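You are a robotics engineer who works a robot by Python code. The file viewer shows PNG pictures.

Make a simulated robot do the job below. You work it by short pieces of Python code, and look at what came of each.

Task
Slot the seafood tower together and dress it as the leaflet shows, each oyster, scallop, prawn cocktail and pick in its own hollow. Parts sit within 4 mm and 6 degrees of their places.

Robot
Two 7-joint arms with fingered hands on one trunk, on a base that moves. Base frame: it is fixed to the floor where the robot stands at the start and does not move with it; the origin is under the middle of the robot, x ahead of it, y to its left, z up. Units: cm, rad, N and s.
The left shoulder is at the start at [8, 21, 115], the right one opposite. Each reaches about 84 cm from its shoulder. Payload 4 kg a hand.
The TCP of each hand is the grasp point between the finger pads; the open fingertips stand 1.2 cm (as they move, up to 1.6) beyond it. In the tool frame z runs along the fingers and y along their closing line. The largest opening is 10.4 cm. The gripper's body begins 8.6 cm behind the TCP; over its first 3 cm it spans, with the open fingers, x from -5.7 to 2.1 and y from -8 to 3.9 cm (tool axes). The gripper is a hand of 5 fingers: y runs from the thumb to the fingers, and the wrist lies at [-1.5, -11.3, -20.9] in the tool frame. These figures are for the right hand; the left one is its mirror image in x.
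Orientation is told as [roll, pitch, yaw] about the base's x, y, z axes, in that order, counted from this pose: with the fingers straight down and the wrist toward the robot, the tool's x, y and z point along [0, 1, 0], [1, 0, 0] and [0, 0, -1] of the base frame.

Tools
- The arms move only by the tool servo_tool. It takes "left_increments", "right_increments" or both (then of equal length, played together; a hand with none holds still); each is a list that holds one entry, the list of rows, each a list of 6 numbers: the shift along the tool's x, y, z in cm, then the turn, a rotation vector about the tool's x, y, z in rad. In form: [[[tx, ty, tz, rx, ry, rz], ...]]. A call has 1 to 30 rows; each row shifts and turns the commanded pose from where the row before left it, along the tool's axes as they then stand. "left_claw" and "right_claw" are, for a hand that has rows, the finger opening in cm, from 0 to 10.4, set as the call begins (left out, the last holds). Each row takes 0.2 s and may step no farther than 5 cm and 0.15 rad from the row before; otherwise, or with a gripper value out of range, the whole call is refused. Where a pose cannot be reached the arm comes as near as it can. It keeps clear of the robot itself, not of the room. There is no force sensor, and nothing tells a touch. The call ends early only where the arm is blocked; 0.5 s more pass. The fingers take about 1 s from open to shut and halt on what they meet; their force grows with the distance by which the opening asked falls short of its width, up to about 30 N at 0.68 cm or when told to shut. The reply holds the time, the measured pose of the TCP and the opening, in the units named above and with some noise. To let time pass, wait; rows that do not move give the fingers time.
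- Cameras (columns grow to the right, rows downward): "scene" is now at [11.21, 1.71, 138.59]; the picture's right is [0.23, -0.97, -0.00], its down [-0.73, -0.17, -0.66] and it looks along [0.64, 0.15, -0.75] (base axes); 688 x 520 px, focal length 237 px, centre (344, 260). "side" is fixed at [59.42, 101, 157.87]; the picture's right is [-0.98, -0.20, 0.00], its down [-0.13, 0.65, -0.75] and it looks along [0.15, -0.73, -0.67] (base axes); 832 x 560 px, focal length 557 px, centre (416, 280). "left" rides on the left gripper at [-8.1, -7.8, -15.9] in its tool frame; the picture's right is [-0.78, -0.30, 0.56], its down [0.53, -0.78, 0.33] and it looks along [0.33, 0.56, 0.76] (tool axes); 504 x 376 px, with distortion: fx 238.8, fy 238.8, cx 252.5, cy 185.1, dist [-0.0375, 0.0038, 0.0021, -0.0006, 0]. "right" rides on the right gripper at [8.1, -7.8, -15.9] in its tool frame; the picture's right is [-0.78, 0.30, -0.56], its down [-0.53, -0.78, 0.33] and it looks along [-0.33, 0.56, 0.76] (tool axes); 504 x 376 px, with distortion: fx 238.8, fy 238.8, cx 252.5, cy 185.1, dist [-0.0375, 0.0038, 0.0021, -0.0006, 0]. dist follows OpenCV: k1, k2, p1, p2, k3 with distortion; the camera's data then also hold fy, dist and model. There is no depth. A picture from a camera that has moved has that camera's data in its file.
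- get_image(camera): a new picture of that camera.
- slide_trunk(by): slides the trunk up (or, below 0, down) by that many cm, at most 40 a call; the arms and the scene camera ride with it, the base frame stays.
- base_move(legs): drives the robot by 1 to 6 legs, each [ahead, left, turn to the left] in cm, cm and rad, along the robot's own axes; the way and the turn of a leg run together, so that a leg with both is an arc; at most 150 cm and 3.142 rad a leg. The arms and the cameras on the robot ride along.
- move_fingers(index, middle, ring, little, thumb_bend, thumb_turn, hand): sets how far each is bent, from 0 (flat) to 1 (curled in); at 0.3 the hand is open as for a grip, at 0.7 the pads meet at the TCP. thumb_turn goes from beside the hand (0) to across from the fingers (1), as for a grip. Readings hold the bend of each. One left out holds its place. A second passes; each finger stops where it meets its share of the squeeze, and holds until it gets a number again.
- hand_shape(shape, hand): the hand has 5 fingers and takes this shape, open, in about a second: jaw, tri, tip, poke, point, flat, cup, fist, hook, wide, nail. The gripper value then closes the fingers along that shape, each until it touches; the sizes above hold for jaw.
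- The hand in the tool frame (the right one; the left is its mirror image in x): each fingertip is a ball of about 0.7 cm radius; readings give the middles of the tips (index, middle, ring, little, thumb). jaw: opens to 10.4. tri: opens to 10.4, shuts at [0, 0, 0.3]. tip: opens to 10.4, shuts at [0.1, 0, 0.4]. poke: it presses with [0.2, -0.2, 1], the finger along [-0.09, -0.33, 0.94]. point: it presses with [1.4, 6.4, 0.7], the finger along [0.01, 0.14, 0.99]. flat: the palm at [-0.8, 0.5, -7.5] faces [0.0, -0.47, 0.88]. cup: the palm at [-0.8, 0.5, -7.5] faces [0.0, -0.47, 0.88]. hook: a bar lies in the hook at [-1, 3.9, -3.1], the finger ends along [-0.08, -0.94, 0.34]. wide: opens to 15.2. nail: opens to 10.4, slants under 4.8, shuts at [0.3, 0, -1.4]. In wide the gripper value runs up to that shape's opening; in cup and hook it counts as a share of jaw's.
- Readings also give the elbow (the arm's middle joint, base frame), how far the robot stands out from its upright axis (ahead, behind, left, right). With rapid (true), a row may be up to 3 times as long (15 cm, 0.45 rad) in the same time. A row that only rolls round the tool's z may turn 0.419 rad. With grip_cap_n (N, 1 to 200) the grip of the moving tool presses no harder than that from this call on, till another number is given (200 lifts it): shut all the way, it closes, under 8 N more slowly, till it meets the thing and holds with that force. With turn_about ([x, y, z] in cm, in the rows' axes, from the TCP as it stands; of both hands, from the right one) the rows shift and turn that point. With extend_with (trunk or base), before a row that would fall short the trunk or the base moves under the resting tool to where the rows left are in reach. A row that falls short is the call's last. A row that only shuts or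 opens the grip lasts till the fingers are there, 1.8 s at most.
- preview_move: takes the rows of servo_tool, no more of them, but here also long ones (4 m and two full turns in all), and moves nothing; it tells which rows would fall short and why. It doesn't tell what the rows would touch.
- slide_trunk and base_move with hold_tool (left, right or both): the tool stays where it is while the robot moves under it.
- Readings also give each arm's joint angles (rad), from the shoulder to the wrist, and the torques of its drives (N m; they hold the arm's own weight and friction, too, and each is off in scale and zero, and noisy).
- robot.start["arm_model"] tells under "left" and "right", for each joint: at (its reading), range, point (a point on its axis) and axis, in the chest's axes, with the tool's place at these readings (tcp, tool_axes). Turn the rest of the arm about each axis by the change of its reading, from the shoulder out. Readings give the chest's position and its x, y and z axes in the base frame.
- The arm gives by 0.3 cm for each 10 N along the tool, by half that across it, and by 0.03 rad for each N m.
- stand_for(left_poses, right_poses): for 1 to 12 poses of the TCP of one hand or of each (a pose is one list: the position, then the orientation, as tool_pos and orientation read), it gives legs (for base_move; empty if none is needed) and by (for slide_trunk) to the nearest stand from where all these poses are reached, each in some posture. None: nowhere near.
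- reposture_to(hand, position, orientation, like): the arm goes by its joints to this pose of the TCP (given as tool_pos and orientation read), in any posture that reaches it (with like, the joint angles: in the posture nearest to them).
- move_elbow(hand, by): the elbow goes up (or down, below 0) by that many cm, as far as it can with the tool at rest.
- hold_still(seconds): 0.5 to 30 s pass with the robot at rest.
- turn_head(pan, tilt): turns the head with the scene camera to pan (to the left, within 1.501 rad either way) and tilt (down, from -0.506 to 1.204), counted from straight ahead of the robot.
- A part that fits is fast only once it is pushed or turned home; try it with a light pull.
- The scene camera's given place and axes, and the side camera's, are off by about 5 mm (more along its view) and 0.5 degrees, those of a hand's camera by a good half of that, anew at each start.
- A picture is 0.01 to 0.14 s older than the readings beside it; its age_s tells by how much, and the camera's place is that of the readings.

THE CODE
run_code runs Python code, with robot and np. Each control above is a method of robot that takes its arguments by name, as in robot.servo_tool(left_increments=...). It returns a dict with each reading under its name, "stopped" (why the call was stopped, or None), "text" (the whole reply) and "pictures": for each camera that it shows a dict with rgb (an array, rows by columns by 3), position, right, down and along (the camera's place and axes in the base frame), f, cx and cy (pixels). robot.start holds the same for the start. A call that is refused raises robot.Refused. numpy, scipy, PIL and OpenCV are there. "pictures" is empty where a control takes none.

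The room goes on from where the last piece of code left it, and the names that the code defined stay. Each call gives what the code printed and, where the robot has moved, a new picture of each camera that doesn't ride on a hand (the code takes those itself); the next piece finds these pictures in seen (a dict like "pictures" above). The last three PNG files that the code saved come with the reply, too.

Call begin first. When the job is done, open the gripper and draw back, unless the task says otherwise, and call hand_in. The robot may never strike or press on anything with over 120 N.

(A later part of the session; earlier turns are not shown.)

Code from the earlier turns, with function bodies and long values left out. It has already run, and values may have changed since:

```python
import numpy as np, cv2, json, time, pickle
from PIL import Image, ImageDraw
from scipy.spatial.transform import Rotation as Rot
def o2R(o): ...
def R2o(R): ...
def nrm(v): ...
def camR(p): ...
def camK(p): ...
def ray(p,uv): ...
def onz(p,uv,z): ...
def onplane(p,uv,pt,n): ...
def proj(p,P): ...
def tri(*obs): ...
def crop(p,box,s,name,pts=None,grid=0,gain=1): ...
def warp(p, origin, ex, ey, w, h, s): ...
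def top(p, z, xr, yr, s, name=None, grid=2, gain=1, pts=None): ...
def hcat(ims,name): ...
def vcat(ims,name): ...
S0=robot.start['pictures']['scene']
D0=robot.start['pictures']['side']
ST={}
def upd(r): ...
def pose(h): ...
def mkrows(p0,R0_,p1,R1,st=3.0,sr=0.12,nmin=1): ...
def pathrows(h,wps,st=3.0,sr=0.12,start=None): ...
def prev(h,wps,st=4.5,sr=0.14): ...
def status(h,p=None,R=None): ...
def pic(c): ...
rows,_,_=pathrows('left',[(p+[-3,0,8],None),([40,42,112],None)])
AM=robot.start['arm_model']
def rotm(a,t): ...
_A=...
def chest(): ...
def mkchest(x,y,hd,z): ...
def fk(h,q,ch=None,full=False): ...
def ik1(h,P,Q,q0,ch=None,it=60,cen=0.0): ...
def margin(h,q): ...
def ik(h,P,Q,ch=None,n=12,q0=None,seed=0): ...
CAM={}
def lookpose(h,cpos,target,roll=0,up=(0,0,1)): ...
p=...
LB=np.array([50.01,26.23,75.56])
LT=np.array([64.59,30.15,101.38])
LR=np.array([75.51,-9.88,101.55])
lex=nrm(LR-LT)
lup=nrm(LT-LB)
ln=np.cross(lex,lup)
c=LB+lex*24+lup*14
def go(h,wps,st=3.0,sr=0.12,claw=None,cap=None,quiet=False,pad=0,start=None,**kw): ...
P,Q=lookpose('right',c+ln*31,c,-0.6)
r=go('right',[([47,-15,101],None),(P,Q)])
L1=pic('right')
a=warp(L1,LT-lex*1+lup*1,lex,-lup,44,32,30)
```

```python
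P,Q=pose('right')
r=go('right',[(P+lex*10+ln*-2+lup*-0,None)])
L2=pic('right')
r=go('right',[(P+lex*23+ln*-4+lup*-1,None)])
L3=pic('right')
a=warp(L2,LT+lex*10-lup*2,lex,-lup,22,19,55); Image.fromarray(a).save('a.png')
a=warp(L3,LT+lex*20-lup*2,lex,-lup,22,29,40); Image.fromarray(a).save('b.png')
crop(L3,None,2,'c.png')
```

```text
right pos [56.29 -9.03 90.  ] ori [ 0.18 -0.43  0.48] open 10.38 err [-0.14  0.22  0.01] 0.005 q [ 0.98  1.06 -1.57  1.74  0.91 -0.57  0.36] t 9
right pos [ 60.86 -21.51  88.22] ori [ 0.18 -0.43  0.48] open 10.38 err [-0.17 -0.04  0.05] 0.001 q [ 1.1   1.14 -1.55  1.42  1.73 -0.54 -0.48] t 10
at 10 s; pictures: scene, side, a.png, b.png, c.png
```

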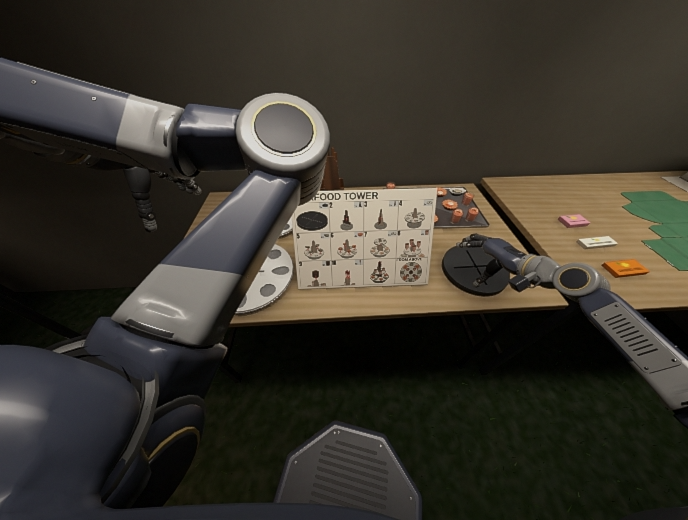

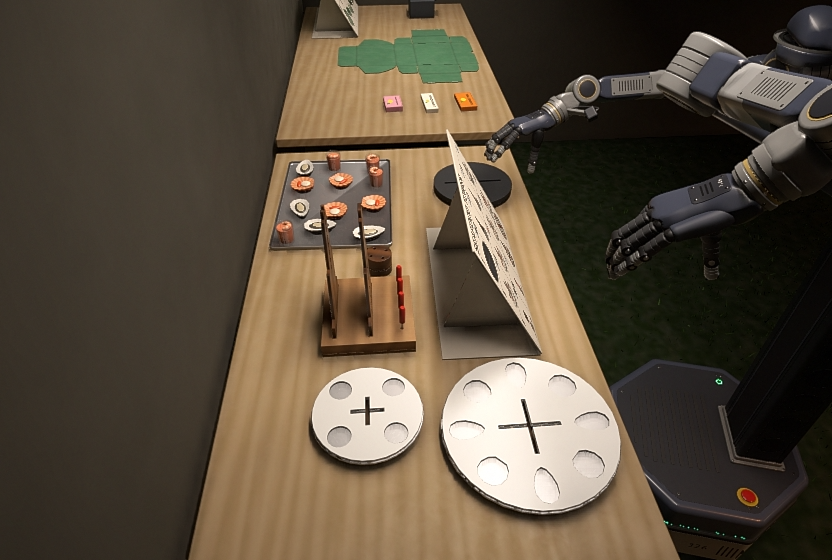

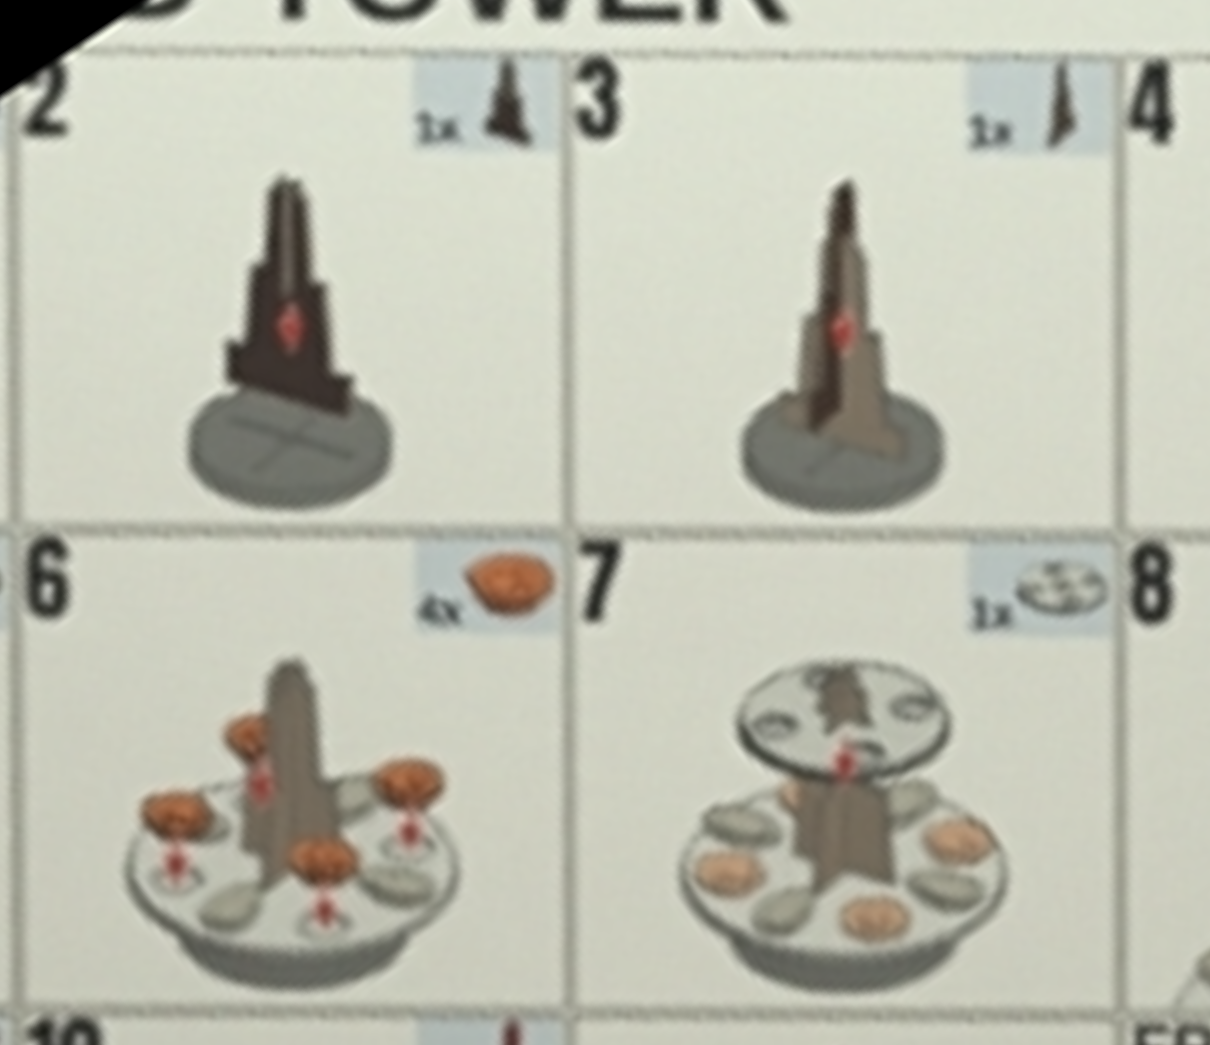

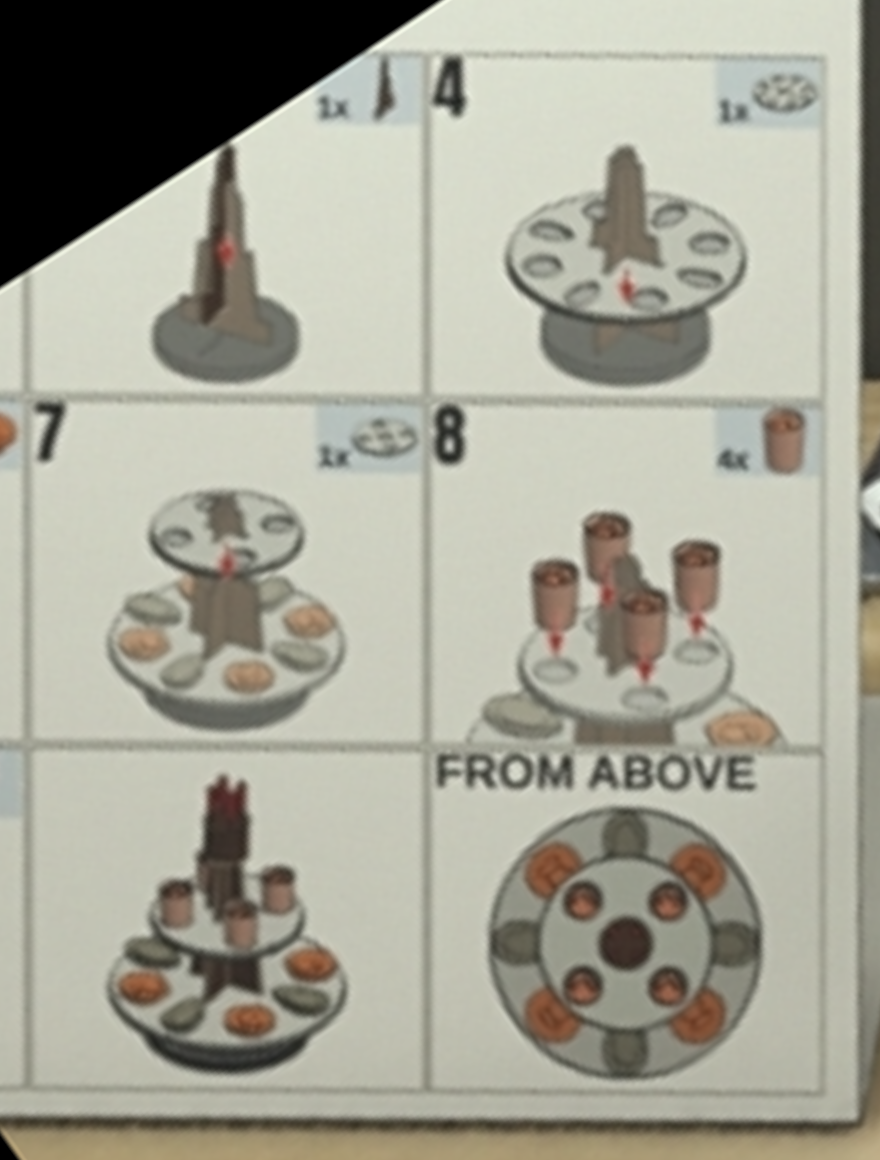

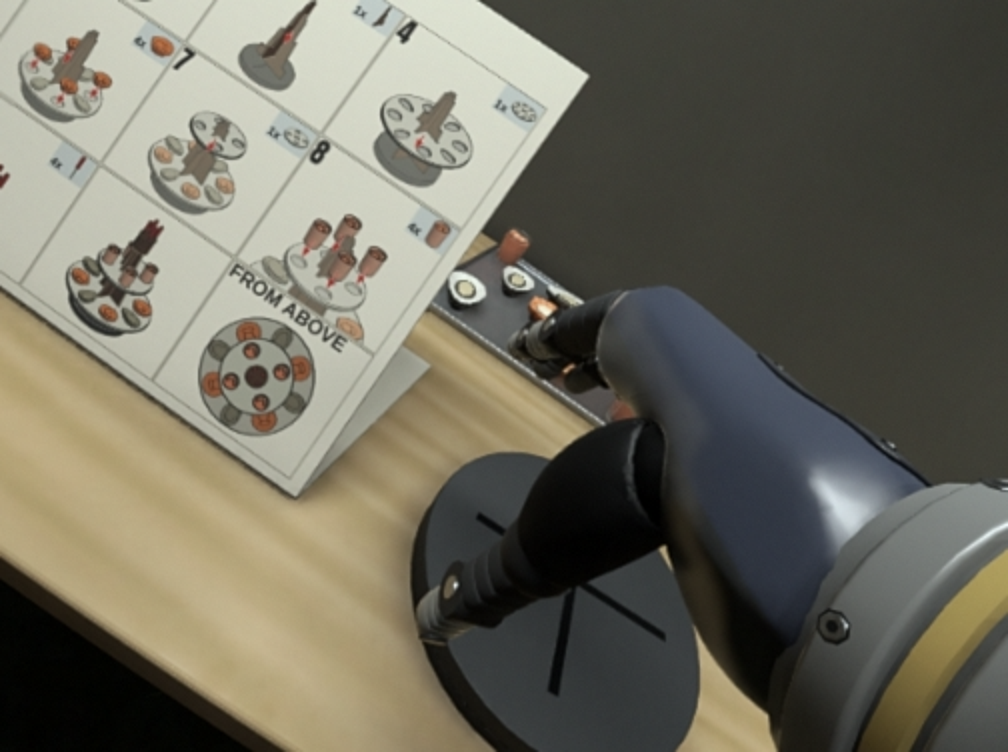

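```python
top(D0,75.3,(20,130),(-70,90),7,'a.png',grid=10)
P,Q=pose('right')
B1=L3
Qd=o2R([0,-0.25,0.26])
prev('right',[([62,-33,98],Qd)])
r=go('right',[(P+[0,-3,5],None),([63,-38,98],Qd)])
B2=pic('right'); crop(B2,None,2,'b.png')
```

```text
4 rows: every row is in reach
right fingertips at the last pose, as now bent (base frame): [[67.5, -31.0, 99.0], [68.0, -32.6, 98.9], [68.4, -34.3, 99.3], [68.1, -35.9, 101.1], [56.7, -34.5, 96.2]]
right pos [ 63.21 -38.11  97.71] ori [ 0.01 -0.25  0.26] open 10.38 err [ 0.21 -0.11 -0.29] 0.009 q [ 1.16  1.52 -1.49  1.29  1.67 -0.74 -0.21] t 12
at 12 s; pictures: scene, side, a.png, b.png
```

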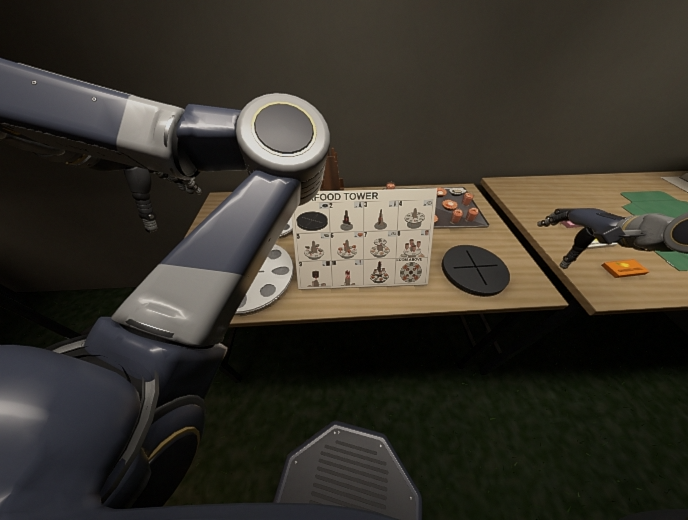

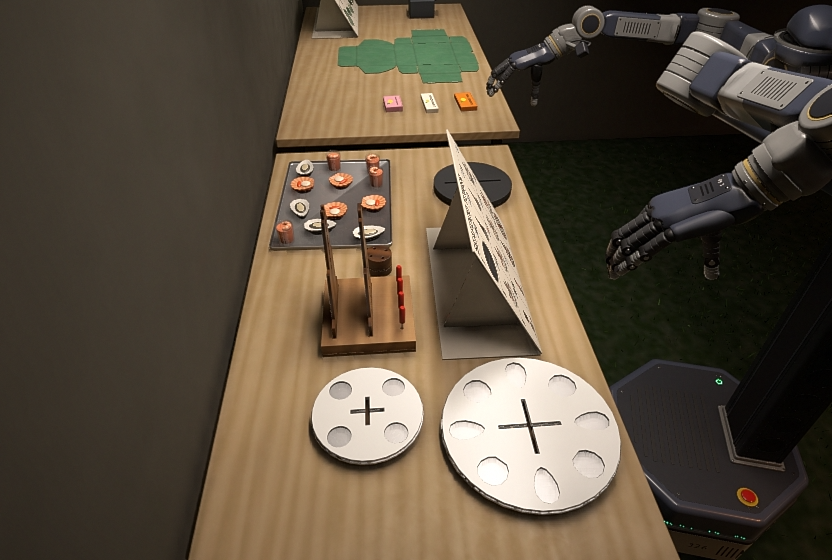

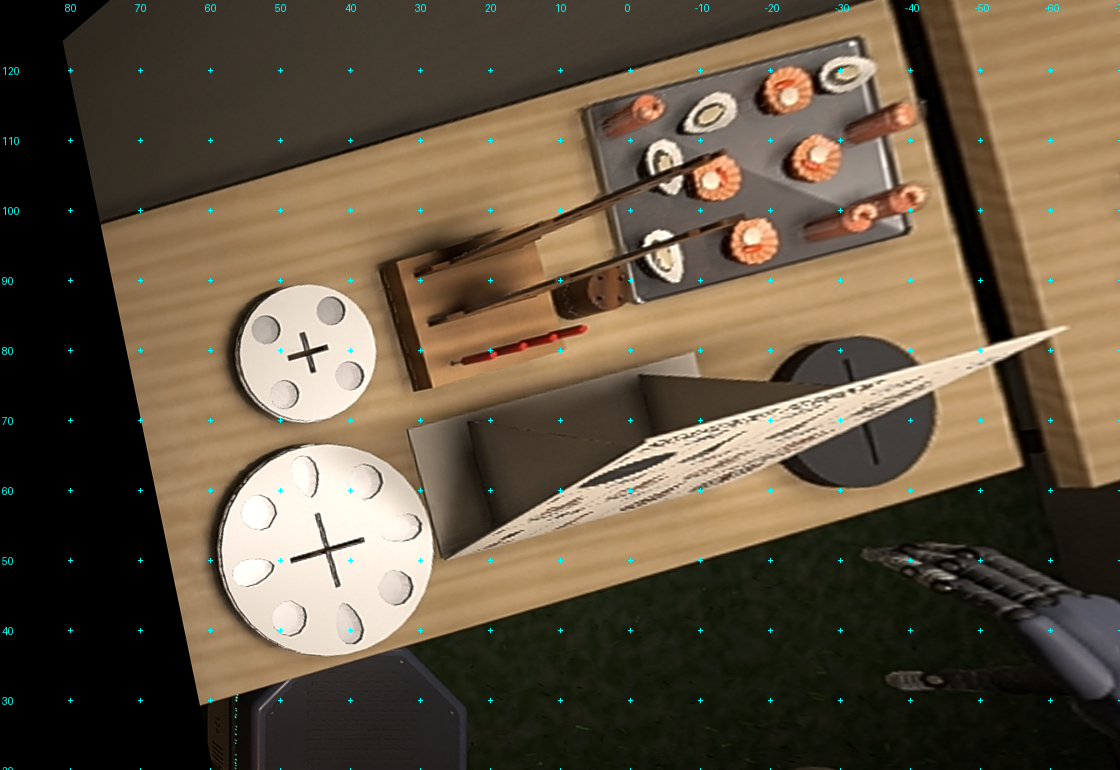

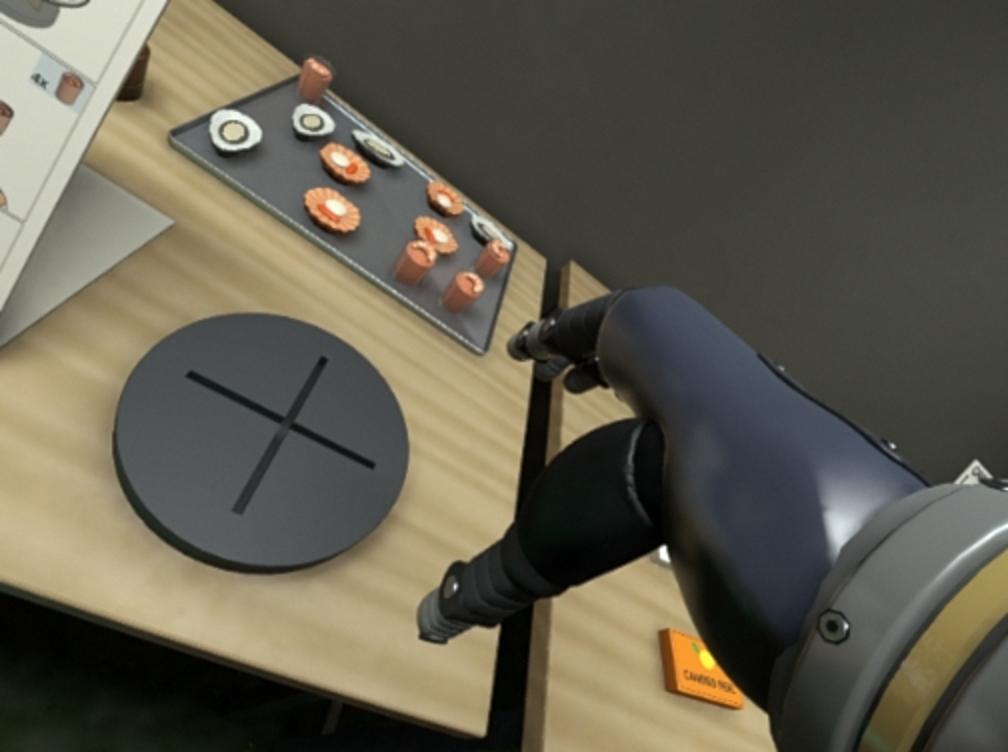

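```python
r=go('right',[([52,-36,108],o2R([0,-0.2,0.2]))])
S1=pic('scene')
crop(S1,(100,270,660,520),2.2,'a.png',gain=2.6,grid=40)
D1=pic('side')
crop(D1,(520,0,832,560),2,'b.png',gain=2,grid=40)
print(ST['stands out'])
for a,b in [((336,422),(632,368)),((294,447),(608,385))]:
    print(onz(S1,a,20),onz(S1,a,28))
```

```text
right pos [ 51.99 -35.86 108.07] ori [-0.  -0.2  0.2] open 10.38 err [-0.01  0.14  0.07] 0.004 q [ 1.47  1.8  -1.35  1.7   1.75 -0.91  0.1 ] t 15
[59.3, 27.0, 48.4, 56.8]
[24.25  8.49 20.  ] [23.36  8.04 28.  ]
[12.47 22.5  20.  ] [12.38 21.1  28.  ]
at 15 s; pictures: scene, side, a.png, b.png
```

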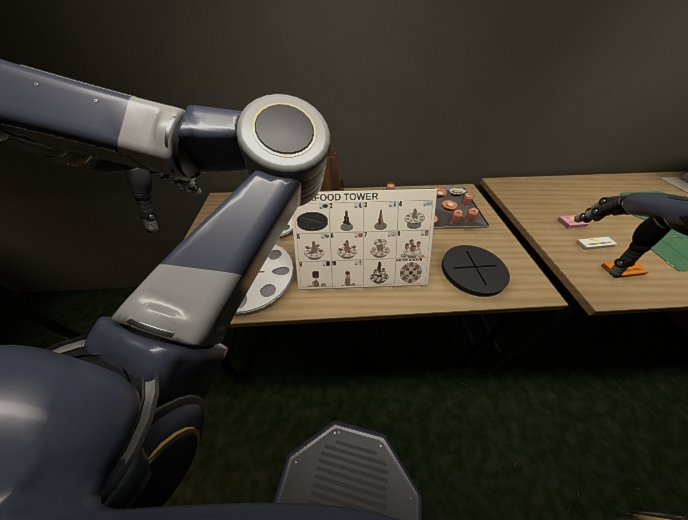

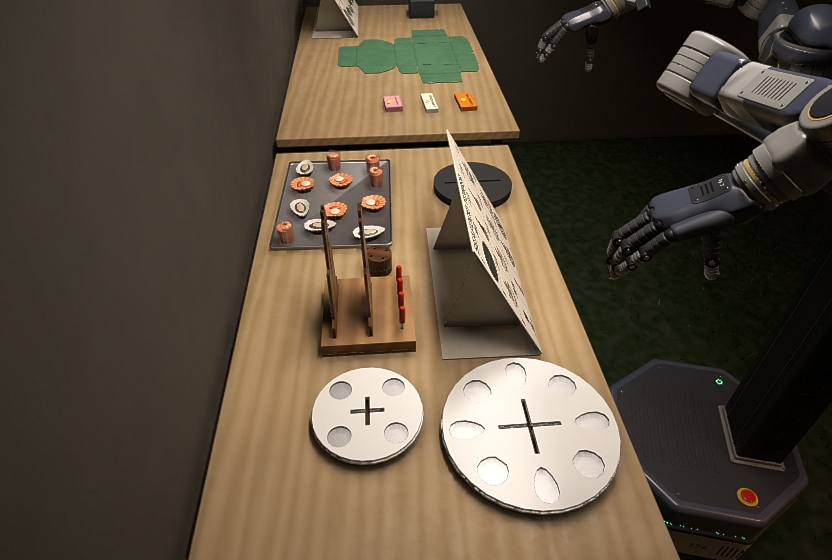

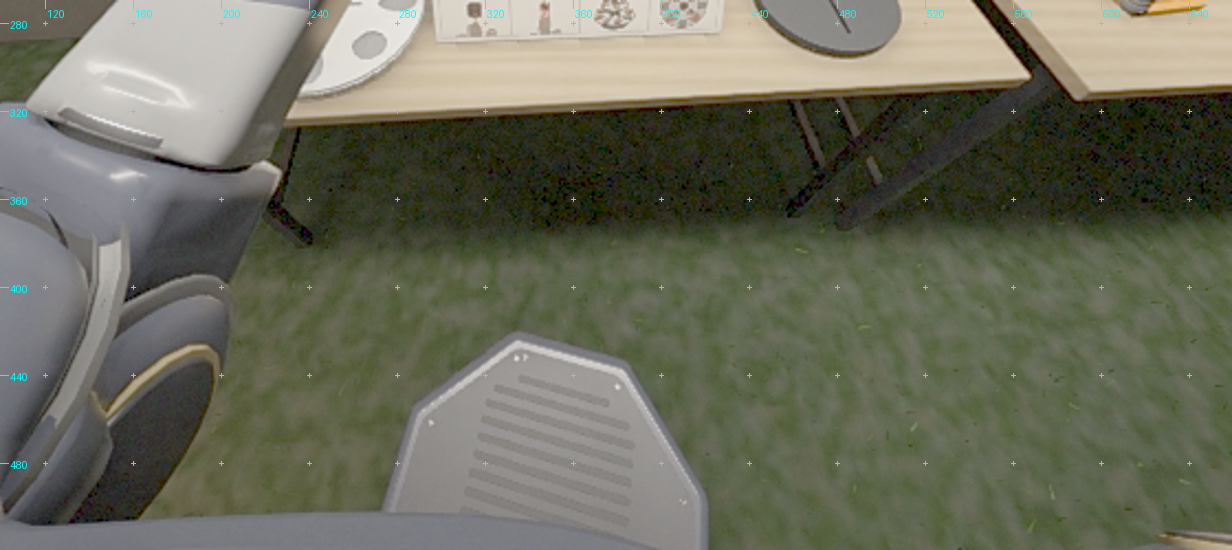

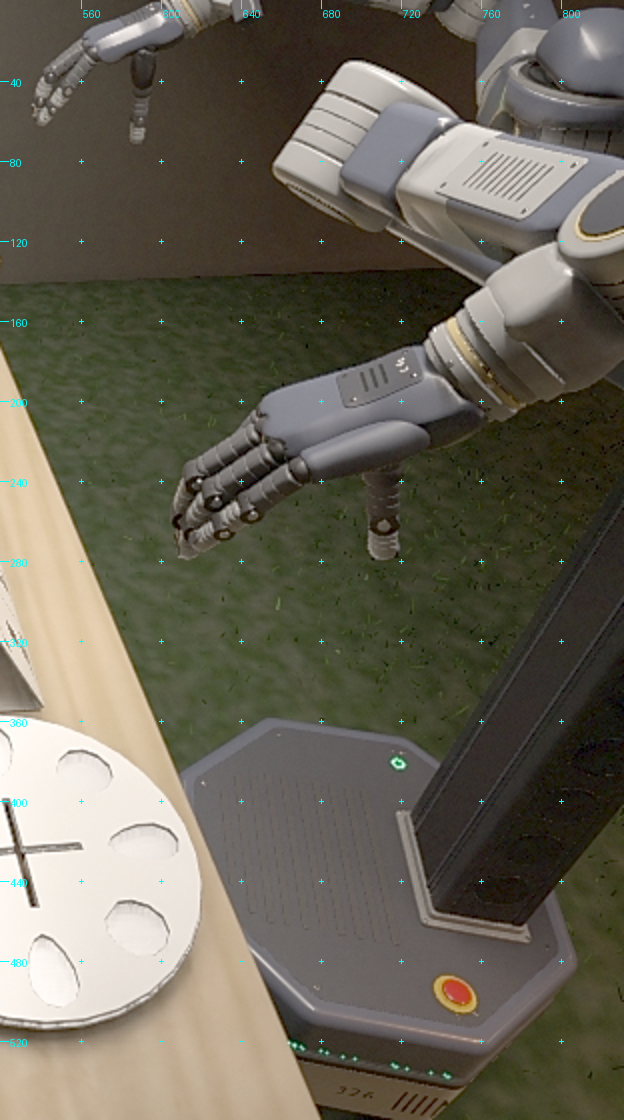

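```python
open('/workdir/t.py','w').write('''
TH=0.27; RT=rotm([0,0,1],TH)   # table frame -> base frame
def pose(h): return RT.T@np.array(ST[h+'_tool_pos'],float), RT.T@o2R(ST[h+'_orientation'])
def chest(): return RT.T@np.array(ST['chest position'],float), RT.T@np.array(ST['chest axes'],float).T
def cvt(p):
    p=dict(p)
    for k in('position','right','down','along'): p[k]=RT.T@np.array(p[k],float)
    return p
LOG=[]
def pic(c):
    r=robot.get_image(camera=c); upd(r); p=cvt(r['pictures'][c])
    p['cam']=c; p['st']=dict(ST)
    if c in('left','right'): p['tool']=pose(c)
    LOG.append(p); p['id']=len(LOG)-1
    return p
def status(h,p=None,R=None):
    q,Q=pose(h); s='%s pos %s ori %s open %.2f'%(h,q,np.round(R2o(Q),3).tolist(),ST[h+'_opening'])
    if p is not None: s+=' err %s %.3f'%(q-p,np.linalg.norm(Rot.from_matrix(R.T@Q).as_rotvec()))
    print(s,'q',np.array(ST[h+'_joint angles']),'elb',RT.T@np.array(ST[h+'_elbow']),'t %.0f'%ST['time_s'])
def rob():
    t,R=chest(); return np.array([t[0],t[1],np.arctan2(R[1,0],R[0,0]),t[2]])
def say(r):
    upd(r); t=r['text'].split('time_s')[0].strip()
    if t: print('>>',t)
    return r
def drive(u,v,hd,**kw):
    x,y,a,z=rob(); d=np.array([u-x,v-y]); c,s=np.cos(a),np.sin(a); legs=[]
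    if np.linalg.norm(d)>0.3: legs.append([float(c*d[0]+s*d[1]),float(-s*d[0]+c*d[1]),0.])
    if abs(hd-a)>0.01: legs.append([0.,0.,float(hd-a)])
    if legs: say(robot.base_move(legs=legs,**kw))
    print('robot',rob())
def trunk(z,**kw):
    say(robot.slide_trunk(by=float(z-rob()[3]),**kw)); print('robot',rob())
def repost(h,P,Q,like=None):
    a=dict(hand=h,position=[float(x) for x in RT@np.array(P,float)],orientation=[float(x) for x in R2o(RT@Q)])
    if like is not None: a['like']=[float(x) for x in like]
    say(robot.reposture_to(**a)); status(h,np.array(P,float),Q)
''')
exec(open('/workdir/t.py').read())
S0t,D0t,S1t=cvt(S0),cvt(D0),cvt(S1)
print('feet',onz(S1t,(458,366),0),onz(S1t,(240,380),0),onz(S1t,(484,372),0))
trunk(130)
drive(0,0,0)
status('left');status('right')
top(D0t,75.3,(35,125),(-80,75),8,'a.png',grid=10)
```

```text
feet [ 51.71 -66.3    0.  ] [48.72 53.77  0.  ] [ 48.09 -79.49   0.  ]
robot [  0.3   -0.22  -0.27 129.92]
robot [  0.1    0.14  -0.   129.99]
left pos [ 39.91  42.33 126.97] ori [0.001, 0.003, -0.003] open 10.38 q [-0.14  1.98  1.2   1.75 -1.38 -1.88 -1.55] elb [ 34.83  15.11 141.03] t 19
right pos [ 51.43 -35.82 123.01] ori [-0.001, -0.201, 0.198] open 10.38 q [ 1.47  1.8  -1.35  1.7   1.75 -0.91  0.1 ] elb [  8.67 -50.35 136.27] t 19
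at 19 s; pictures: scene, side, a.png
```

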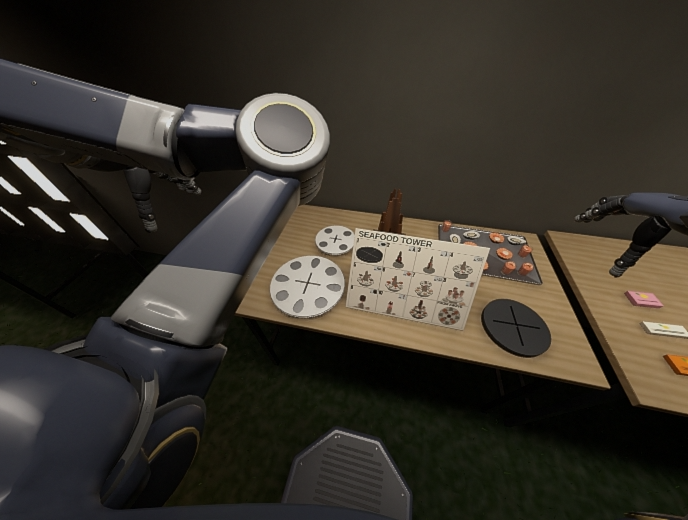

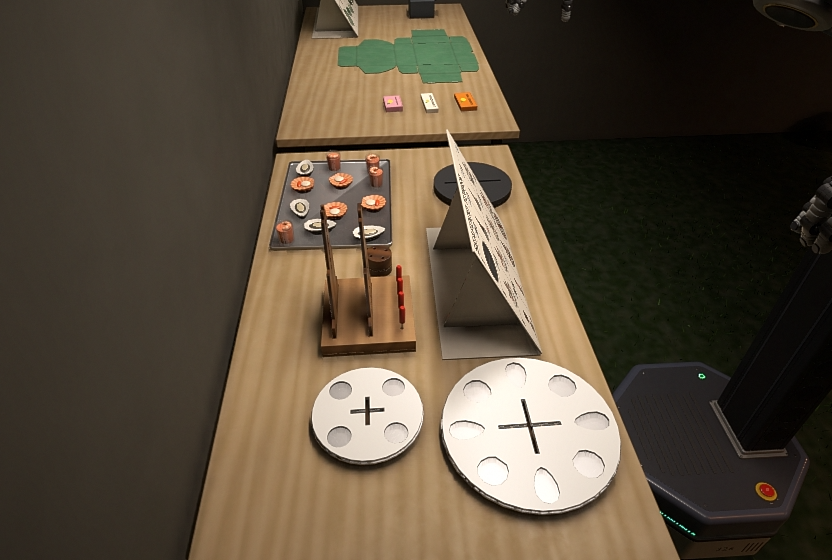

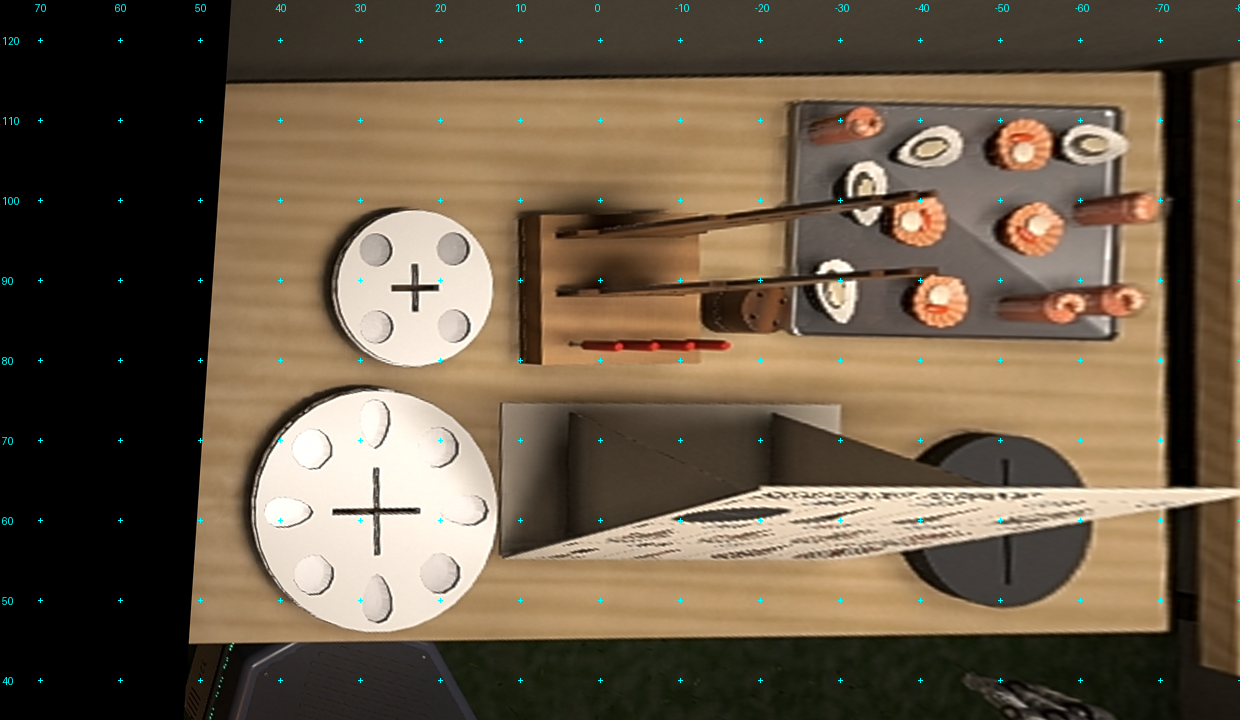

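```python
drive(20,0,0)
say(robot.turn_head(pan=0,tilt=0.75))
S2=pic('scene'); crop(S2,(200,160,500,380),4,'a.png',grid=20,gain=1.4)
status('left');status('right')
tg=np.array([90,-2,90.])
for cp in ([66,-25,122],[62,-12,124],[70,-32,112]):
  for roll in (-0.6,-0.3,0):
    P,Q=lookpose('right',np.array(cp,float),tg+[0,-10,0],roll)
    print(cp,roll,P,R2o(Q),[(round(o[0],2),o[1],o[2],o[3]) for o in ik('right',P,Q,n=3)][:1])
```

```text
robot [ 19.64  -0.13  -0.   129.89]
left pos [ 59.39  42.18 126.99] ori [0.001, 0.003, -0.003] open 10.38 q [-0.14  1.98  1.2   1.75 -1.38 -1.88 -1.55] elb [ 54.5   15.06 141.26] t 23
right pos [ 71.23 -35.96 123.  ] ori [-0.001, -0.199, 0.2] open 10.38 q [ 1.47  1.8  -1.35  1.7   1.75 -0.91  0.1 ] elb [ 28.17 -50.38 136.46] t 23
[66, -25, 122] -0.6 [ 75.74 -21.78 105.45] [ 0.26 -0.1   0.69] [(np.float64(0.84), array([ 0.95,  1.19, -1.26,  1.3 ,  1.66, -1.16, -0.44]), array([ 41.76, -44.47, 118.08]), True)]
[66, -25, 122] -0.3 [ 75.01 -21.06 105.19] [ 0.45 -0.12  0.44] [(np.float64(0.83), array([ 1.03,  1.1 , -1.28,  1.38,  1.63, -1.08, -0.19]), array([ 39.18, -44.65, 115.81]), True)]
[66, -25, 122] 0 [ 74.45 -20.16 105.13] [ 0.65 -0.08  0.19] [(np.float64(0.74), array([ 1.12,  1.03, -1.32,  1.48,  1.58, -0.96,  0.1 ]), array([ 36.53, -44.71, 114.04]), True)]
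[62, -12, 124] -0.6 [ 71.81 -13.81 107.28] [ 0.26 -0.09  0.2 ] [(np.float64(0.73), array([ 0.99,  1.31, -1.52,  1.83,  1.06, -0.96,  0.78]), array([ 41.56, -46.2 , 122.13]), True)]
[62, -12, 124] -0.3 [ 71.51 -12.83 107.02] [ 0.45 -0.1  -0.05] [(np.float64(0.65), array([ 1.04,  1.23, -1.57,  1.92,  0.84, -0.91,  1.17]), array([ 39.86, -46.37, 120.03]), True)]
[62, -12, 124] 0 [ 71.44 -11.77 106.97] [ 0.64 -0.07 -0.3 ] [(np.float64(0.58), array([ 1.06,  1.06, -1.57,  1.99,  0.58, -0.98,  1.49]), array([ 38.21, -44.79, 115.27]), True)]
[70, -32, 112] -0.6 [ 80.64 -23.92  97.83] [ 0.22 -0.3   0.99] [(np.float64(0.61), array([ 0.73,  1.28, -1.64,  0.65, -0.67,  1.16,  1.77]), array([ 47.39, -41.61, 121.44]), False)]
[70, -32, 112] -0.3 [ 79.77 -23.4   97.52] [ 0.47 -0.32  0.73] [(np.float64(0.64), array([ 0.78,  1.19, -1.55,  0.67, -0.7 ,  1.14,  1.99]), array([ 45.62, -42.02, 118.84]), False)]
[70, -32, 112] 0 [ 78.99 -22.69  97.45] [ 0.71 -0.28  0.47] [(np.float64(0.72), array([ 0.86,  1.18, -1.67,  0.75, -0.52,  1.04,  2.17]), array([ 43.96, -43.22, 118.56]), False)]
at 23 s; pictures: scene, side, a.png
```

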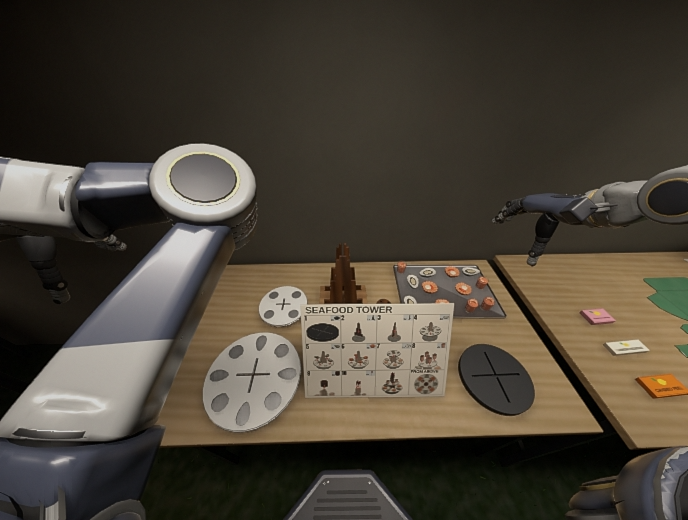

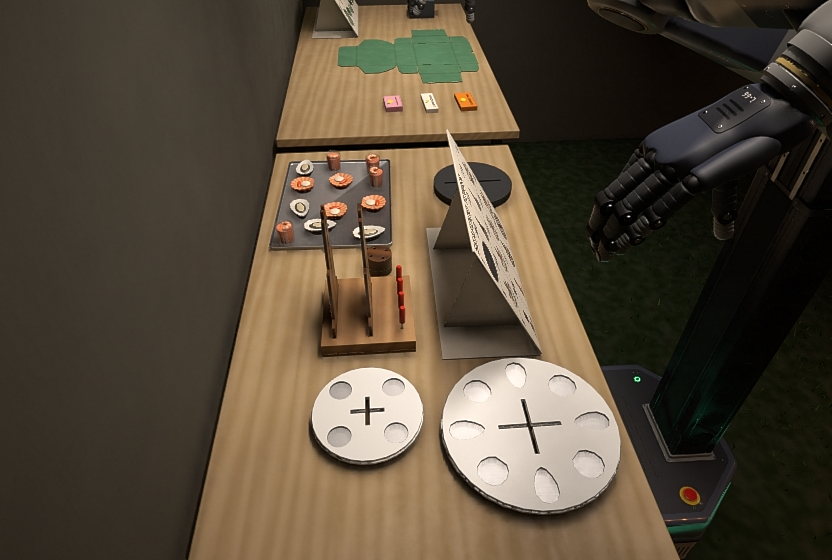

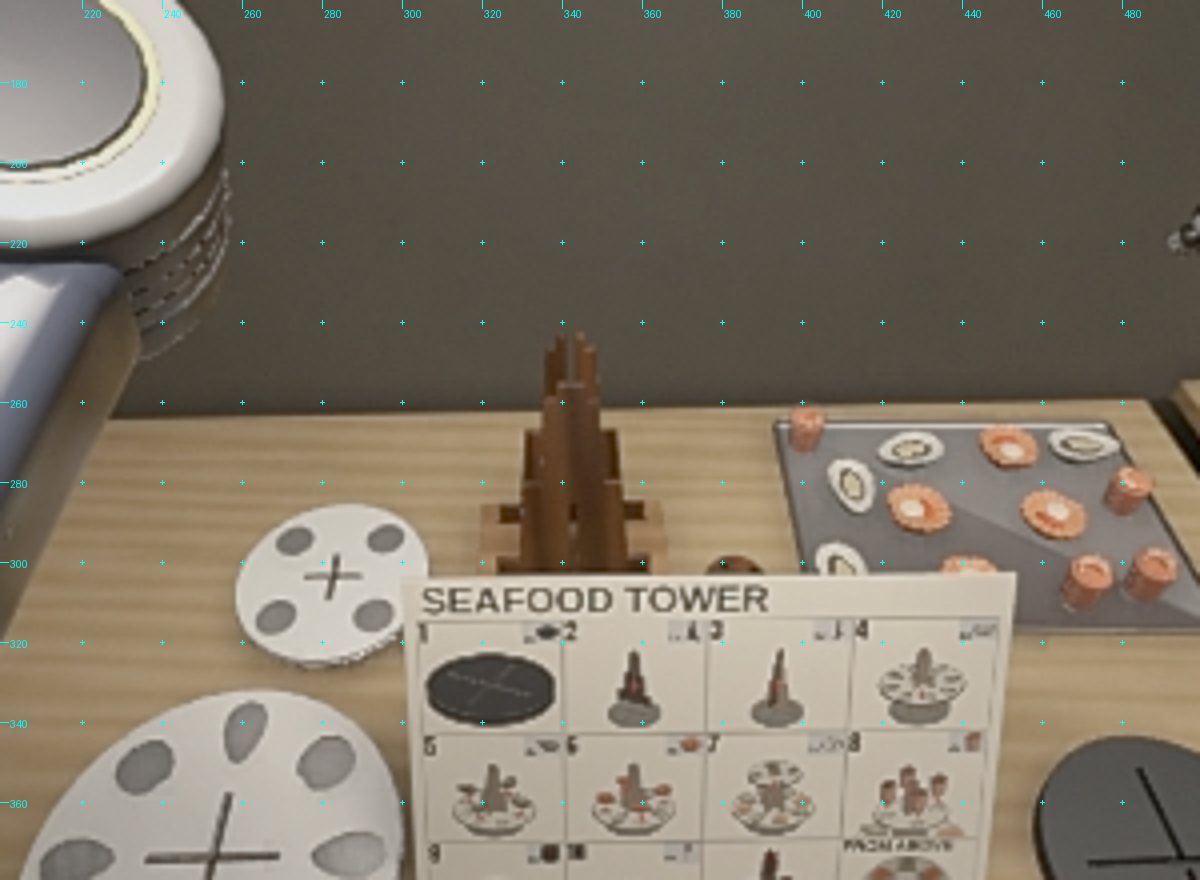

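```python
P,Q=lookpose('right',np.array([67,-22,127.]),np.array([92,-12,92.]),-0.3)
print(P,R2o(Q)); prev('right',[(P,Q)])
r=go('right',[(P,Q)])
R1=pic('right'); crop(R1,None,2.4,'a.png',gain=1.3,grid=40)
```

```text
[ 75.61 -19.45 109.72] [ 0.45 -0.07  0.33]
5 rows: every row is in reach
right fingertips at the last pose, as now bent (base frame): [[82.5, 5.3, 110.0], [83.5, 4.1, 109.1], [84.4, 2.7, 108.8], [85.4, 0.8, 109.8], [73.2, -1.7, 109.0]]
right pos [ 75.98 -19.15 109.69] ori [0.448, -0.064, 0.329] open 10.38 err [ 0.38  0.3  -0.03] 0.005 q [ 1.03  1.47 -1.55  1.47  1.85 -0.83  0.1 ] elb [ 40.93 -47.6  126.65] t 25
at 25 s; pictures: scene, side, a.png
```

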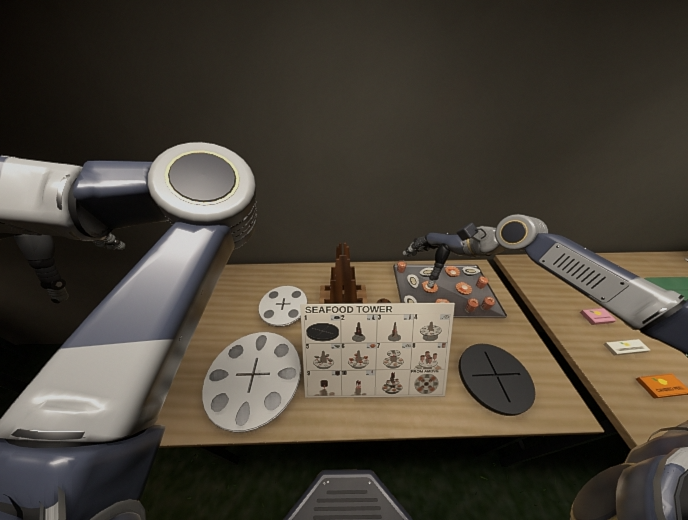

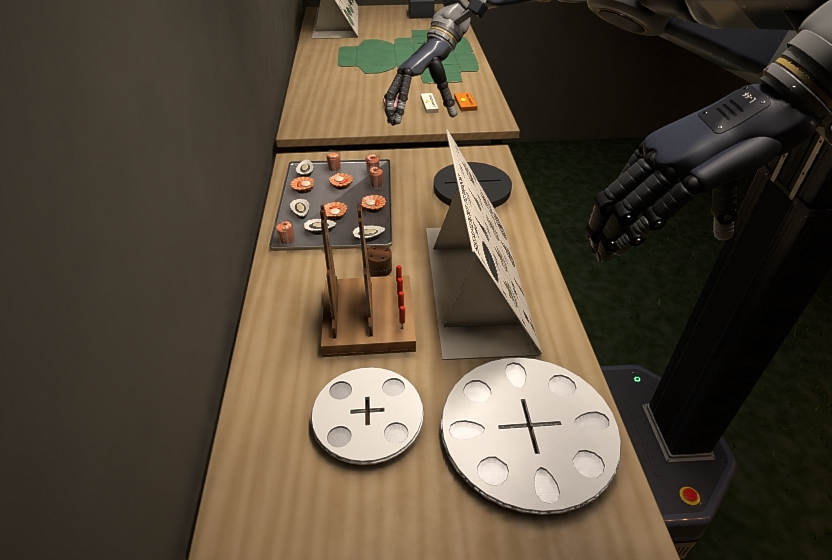

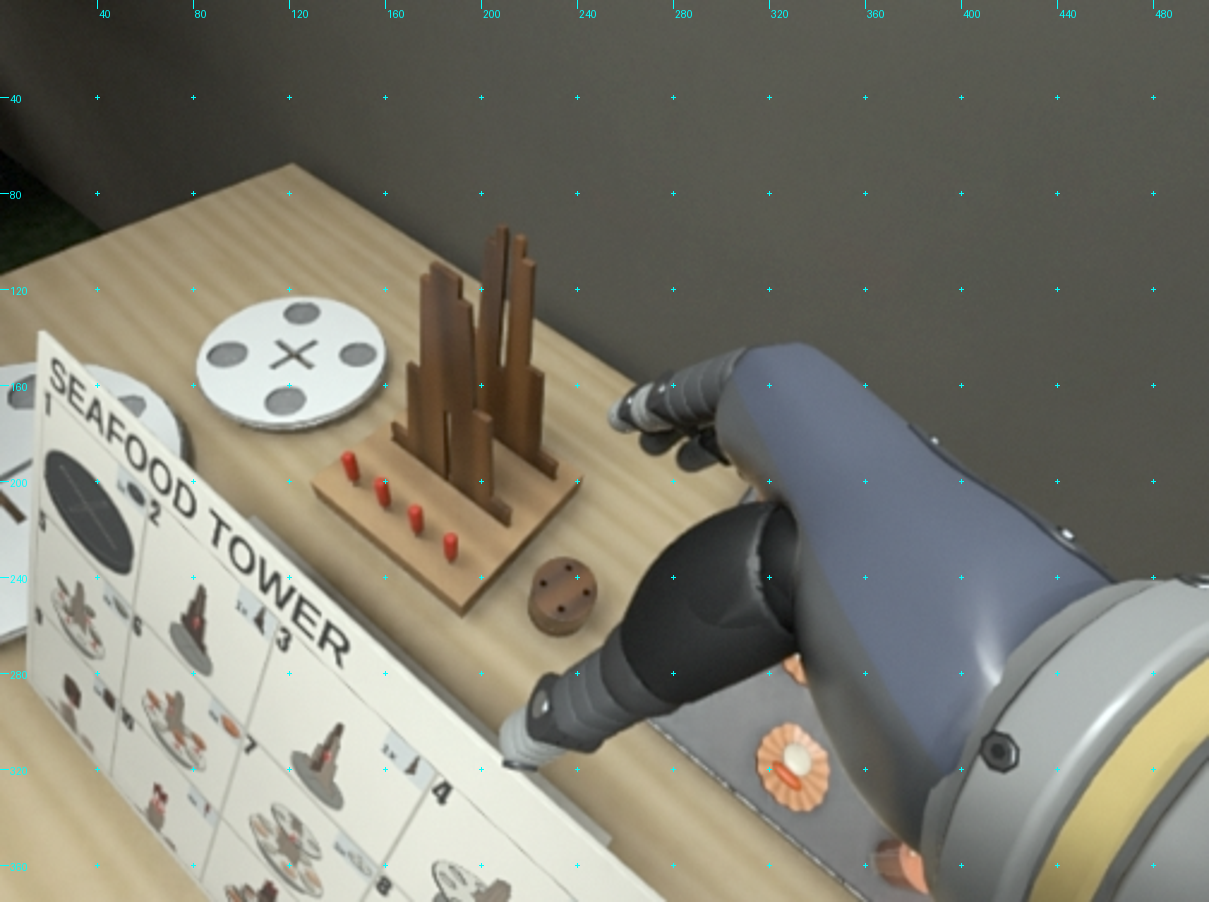

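```python
r=robot.get_image(camera='right'); print(r.keys())
A=[];B=[]
for i in range(8):
    r=robot.get_image(camera='right'); p=r['pictures']['right']; A.append(np.r_[p['position'],np.array(p['along'])*100])
print(np.array(A))
for i in range(6):
    r=robot.hold_still(seconds=0.5); B.append(np.r_[r['right_tool_pos'],np.array(r['right_orientation'])*100,r['chest position'],fk('right',r['right_joint angles'],(np.array(r['chest position']),np.array(r['chest axes']).T))[0]])
    r=robot.get_image(camera='right'); p=r['pictures']['right'];print(p['position'])
print(np.array(B)); print(r['text'])
```

```text
dict_keys(['stopped', 'text', 'taken', 'pictures'])
[[ 70.66  -3.06 126.9   48.59  36.62 -79.36]
 [ 70.66  -3.06 126.9   48.59  36.62 -79.36]
 [ 70.66  -3.06 126.9   48.59  36.62 -79.36]
 [ 70.66  -3.06 126.9   48.59  36.62 -79.36]
 [ 70.66  -3.06 126.9   48.59  36.62 -79.36]
 [ 70.66  -3.06 126.9   48.59  36.62 -79.36]
 [ 70.66  -3.06 126.9   48.59  36.62 -79.36]
 [ 70.66  -3.06 126.9   48.59  36.62 -79.36]]
[ 70.64  -3.09 126.91]
[ 70.64  -3.09 126.92]
[ 70.64  -3.09 126.92]
[ 70.64  -3.09 126.92]
[ 70.64  -3.09 126.91]
[ 70.64  -3.09 126.92]
[[ 78.33   1.77 109.7   44.8   -6.5   59.9   18.85   5.21 129.59  78.     1.64 109.76]
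 [ 78.33   1.77 109.71  44.8   -6.5   59.9   18.85   5.21 129.59  77.99   1.65 109.76]
 [ 78.33   1.77 109.71  44.8   -6.5   59.9   18.86   5.21 129.59  78.     1.65 109.76]
 [ 78.33   1.77 109.71  44.8   -6.5   59.9   18.86   5.21 129.59  78.     1.65 109.76]
 [ 78.33   1.77 109.7   44.8   -6.5   59.9   18.86   5.21 129.59  78.     1.65 109.76]
 [ 78.33   1.77 109.71  44.8   -6.5   59.9   18.86   5.21 129.59  78.     1.65 109.76]]
taken
at 28 s; pictures: scene, side
```

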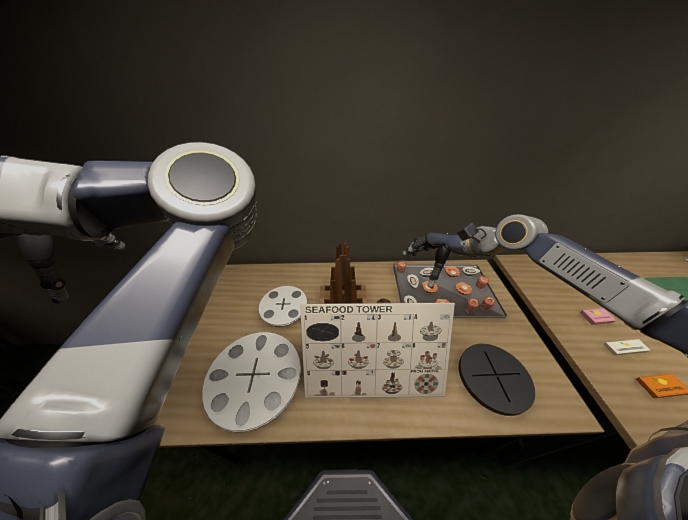

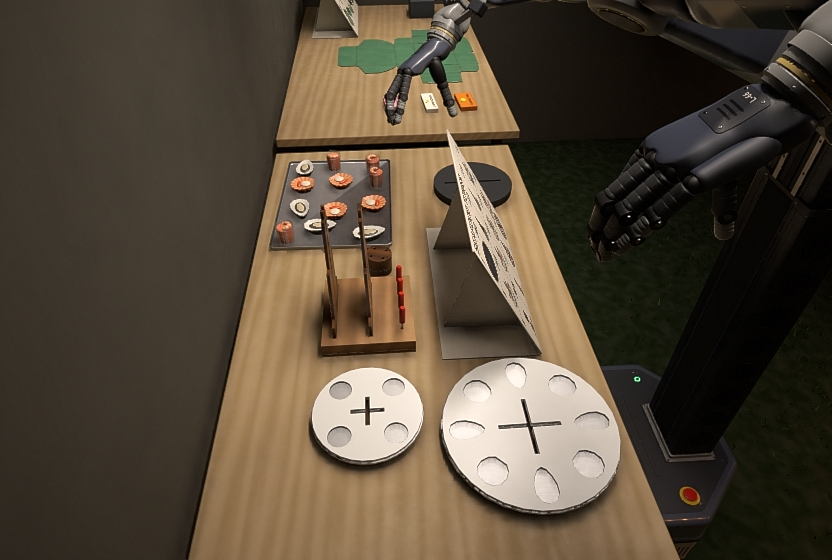

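```python
def show(h,P,Q,n=6,k=2,ch=None):
    s=ik(h,P,Q,n=n,ch=ch)
    print(np.array(P),R2o(Q),' | '.join('m%.2f q%s e%s%s'%(o[0],o[1],o[2],'*' if o[3] else '') for o in s[:k])); return s
for cp,tg in (([55,45,125],[72,30,76]),([50,52,105],[66,34,76]),([62,68,92],[70,40,78])):
  for roll in (0.6,0.3,0):
    P,Q=lookpose('left',np.array(cp,float),np.array(tg,float),roll); show('left',P,Q)
```

```text
[ 60.15  42.87 106.34] [-0.31  0.16 -0.92] m0.51 q[ 1.35  1.62 -1.73  1.19 -0.9   1.47  2.11] e[ 31.95  50.76 131.39] | m0.41 q[ 1.36  1.47 -1.5   1.19  2.   -1.6  -0.95] e[ 31.7   50.67 126.27]
[ 59.23  42.37 106.17] [-0.44  0.16 -0.67] m0.45 q[ 1.42  1.64 -1.81  1.21 -0.77  1.38  2.3 ] e[ 29.96  50.95 132.16] | m0.42 q[ 1.43  1.39 -1.44  1.21  1.99 -1.58 -0.7 ] e[ 29.44  50.56 123.9 ]
[ 58.46  41.63 106.13] [-0.57  0.18 -0.42] m0.38 q[ 1.48  1.71 -1.95  1.28 -0.59  1.23  2.45] e[ 28.13  50.77 134.46] | m0.35 q[ 1.52  1.29 -1.36  1.28  1.92 -1.57 -0.42] e[ 26.93  49.86 120.79]
[57.92 45.82 88.32] [-0.26 -0.09 -1.04] m0.53 q[ 1.33  1.18 -1.74  0.75 -0.99  1.48  1.47] e[ 32.08  48.57 118.3 ] | m0.22 q[ 0.55  1.26  1.96  0.75 -1.31 -1.79 -2.34] e[ 52.95  34.43 121.23]*
[56.98 45.39 88.06] [-0.45 -0.1  -0.79] m0.50 q[ 1.34  1.14 -1.73  0.67 -0.92  1.5   1.66] e[ 31.59  48.21 117.28] | m0.19 q[ 0.63  1.22  1.98  0.67 -1.26 -1.82 -2.06] e[ 51.36  36.44 120.04]*
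[56.14 44.74 88.01] [-0.64 -0.07 -0.54] m0.47 q[ 1.4   1.05 -1.59  0.65 -1.01  1.54  1.91] e[ 29.83  47.07 114.63] | m0.39 q[ 1.39  0.96 -1.3   0.65  1.85 -1.62 -1.19] e[ 29.92  45.24 111.83]
[68.12 53.18 80.95] [-0.17 -0.51 -1.52] 
[67.12 53.07 80.59] [-0.48 -0.53 -1.23] 
[66.1  52.82 80.51] [-0.78 -0.48 -0.95]
at 28 s; pictures: none, as the robot has not moved
```

```python
go('right',[([68,-28,122],o2R([0.1,-0.2,0.3]))])
qn=np.array([1.3,1.6,-1.4,1.6,1.7,-0.95,0.0])
P,Q=fk('left',qn); print(P,R2o(Q))
P=np.array([68,32,124.]);Q=o2R([-0.1,-0.2,-0.3]); s=ik('left',P,Q,q0=qn,n=1); print(s)
repost('left',P,Q,like=s[0][1])
drive(15,15,0)
```

```text
right pos [ 67.77 -28.33 121.85] ori [0.102, -0.206, 0.299] open 10.38 err [-0.23 -0.33 -0.15] 0.006 q [ 1.48  1.76 -1.32  1.87  1.8  -0.89  0.17] elb [ 28.06 -50.8  135.11] t 30
[ 73.5   32.07 116.71] [-0.09 -0.15 -0.31]
[(np.float64(0.541638371628373), array([ 1.33,  1.4 , -0.94,  1.76,  1.54, -1.37,  0.09]), array([ 32.86,  50.03, 123.75]), True)]
left pos [ 68.04  32.07 123.98] ori [-0.102, -0.196, -0.3] open 10.38 err [ 0.04  0.07 -0.02] 0.004 q [ 1.42  1.54 -1.07  1.76  1.68 -1.22  0.08] elb [ 29.9   50.84 128.04] t 35
robot [ 14.86  15.27   0.   130.08]
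at 37 s; pictures: scene, side
```

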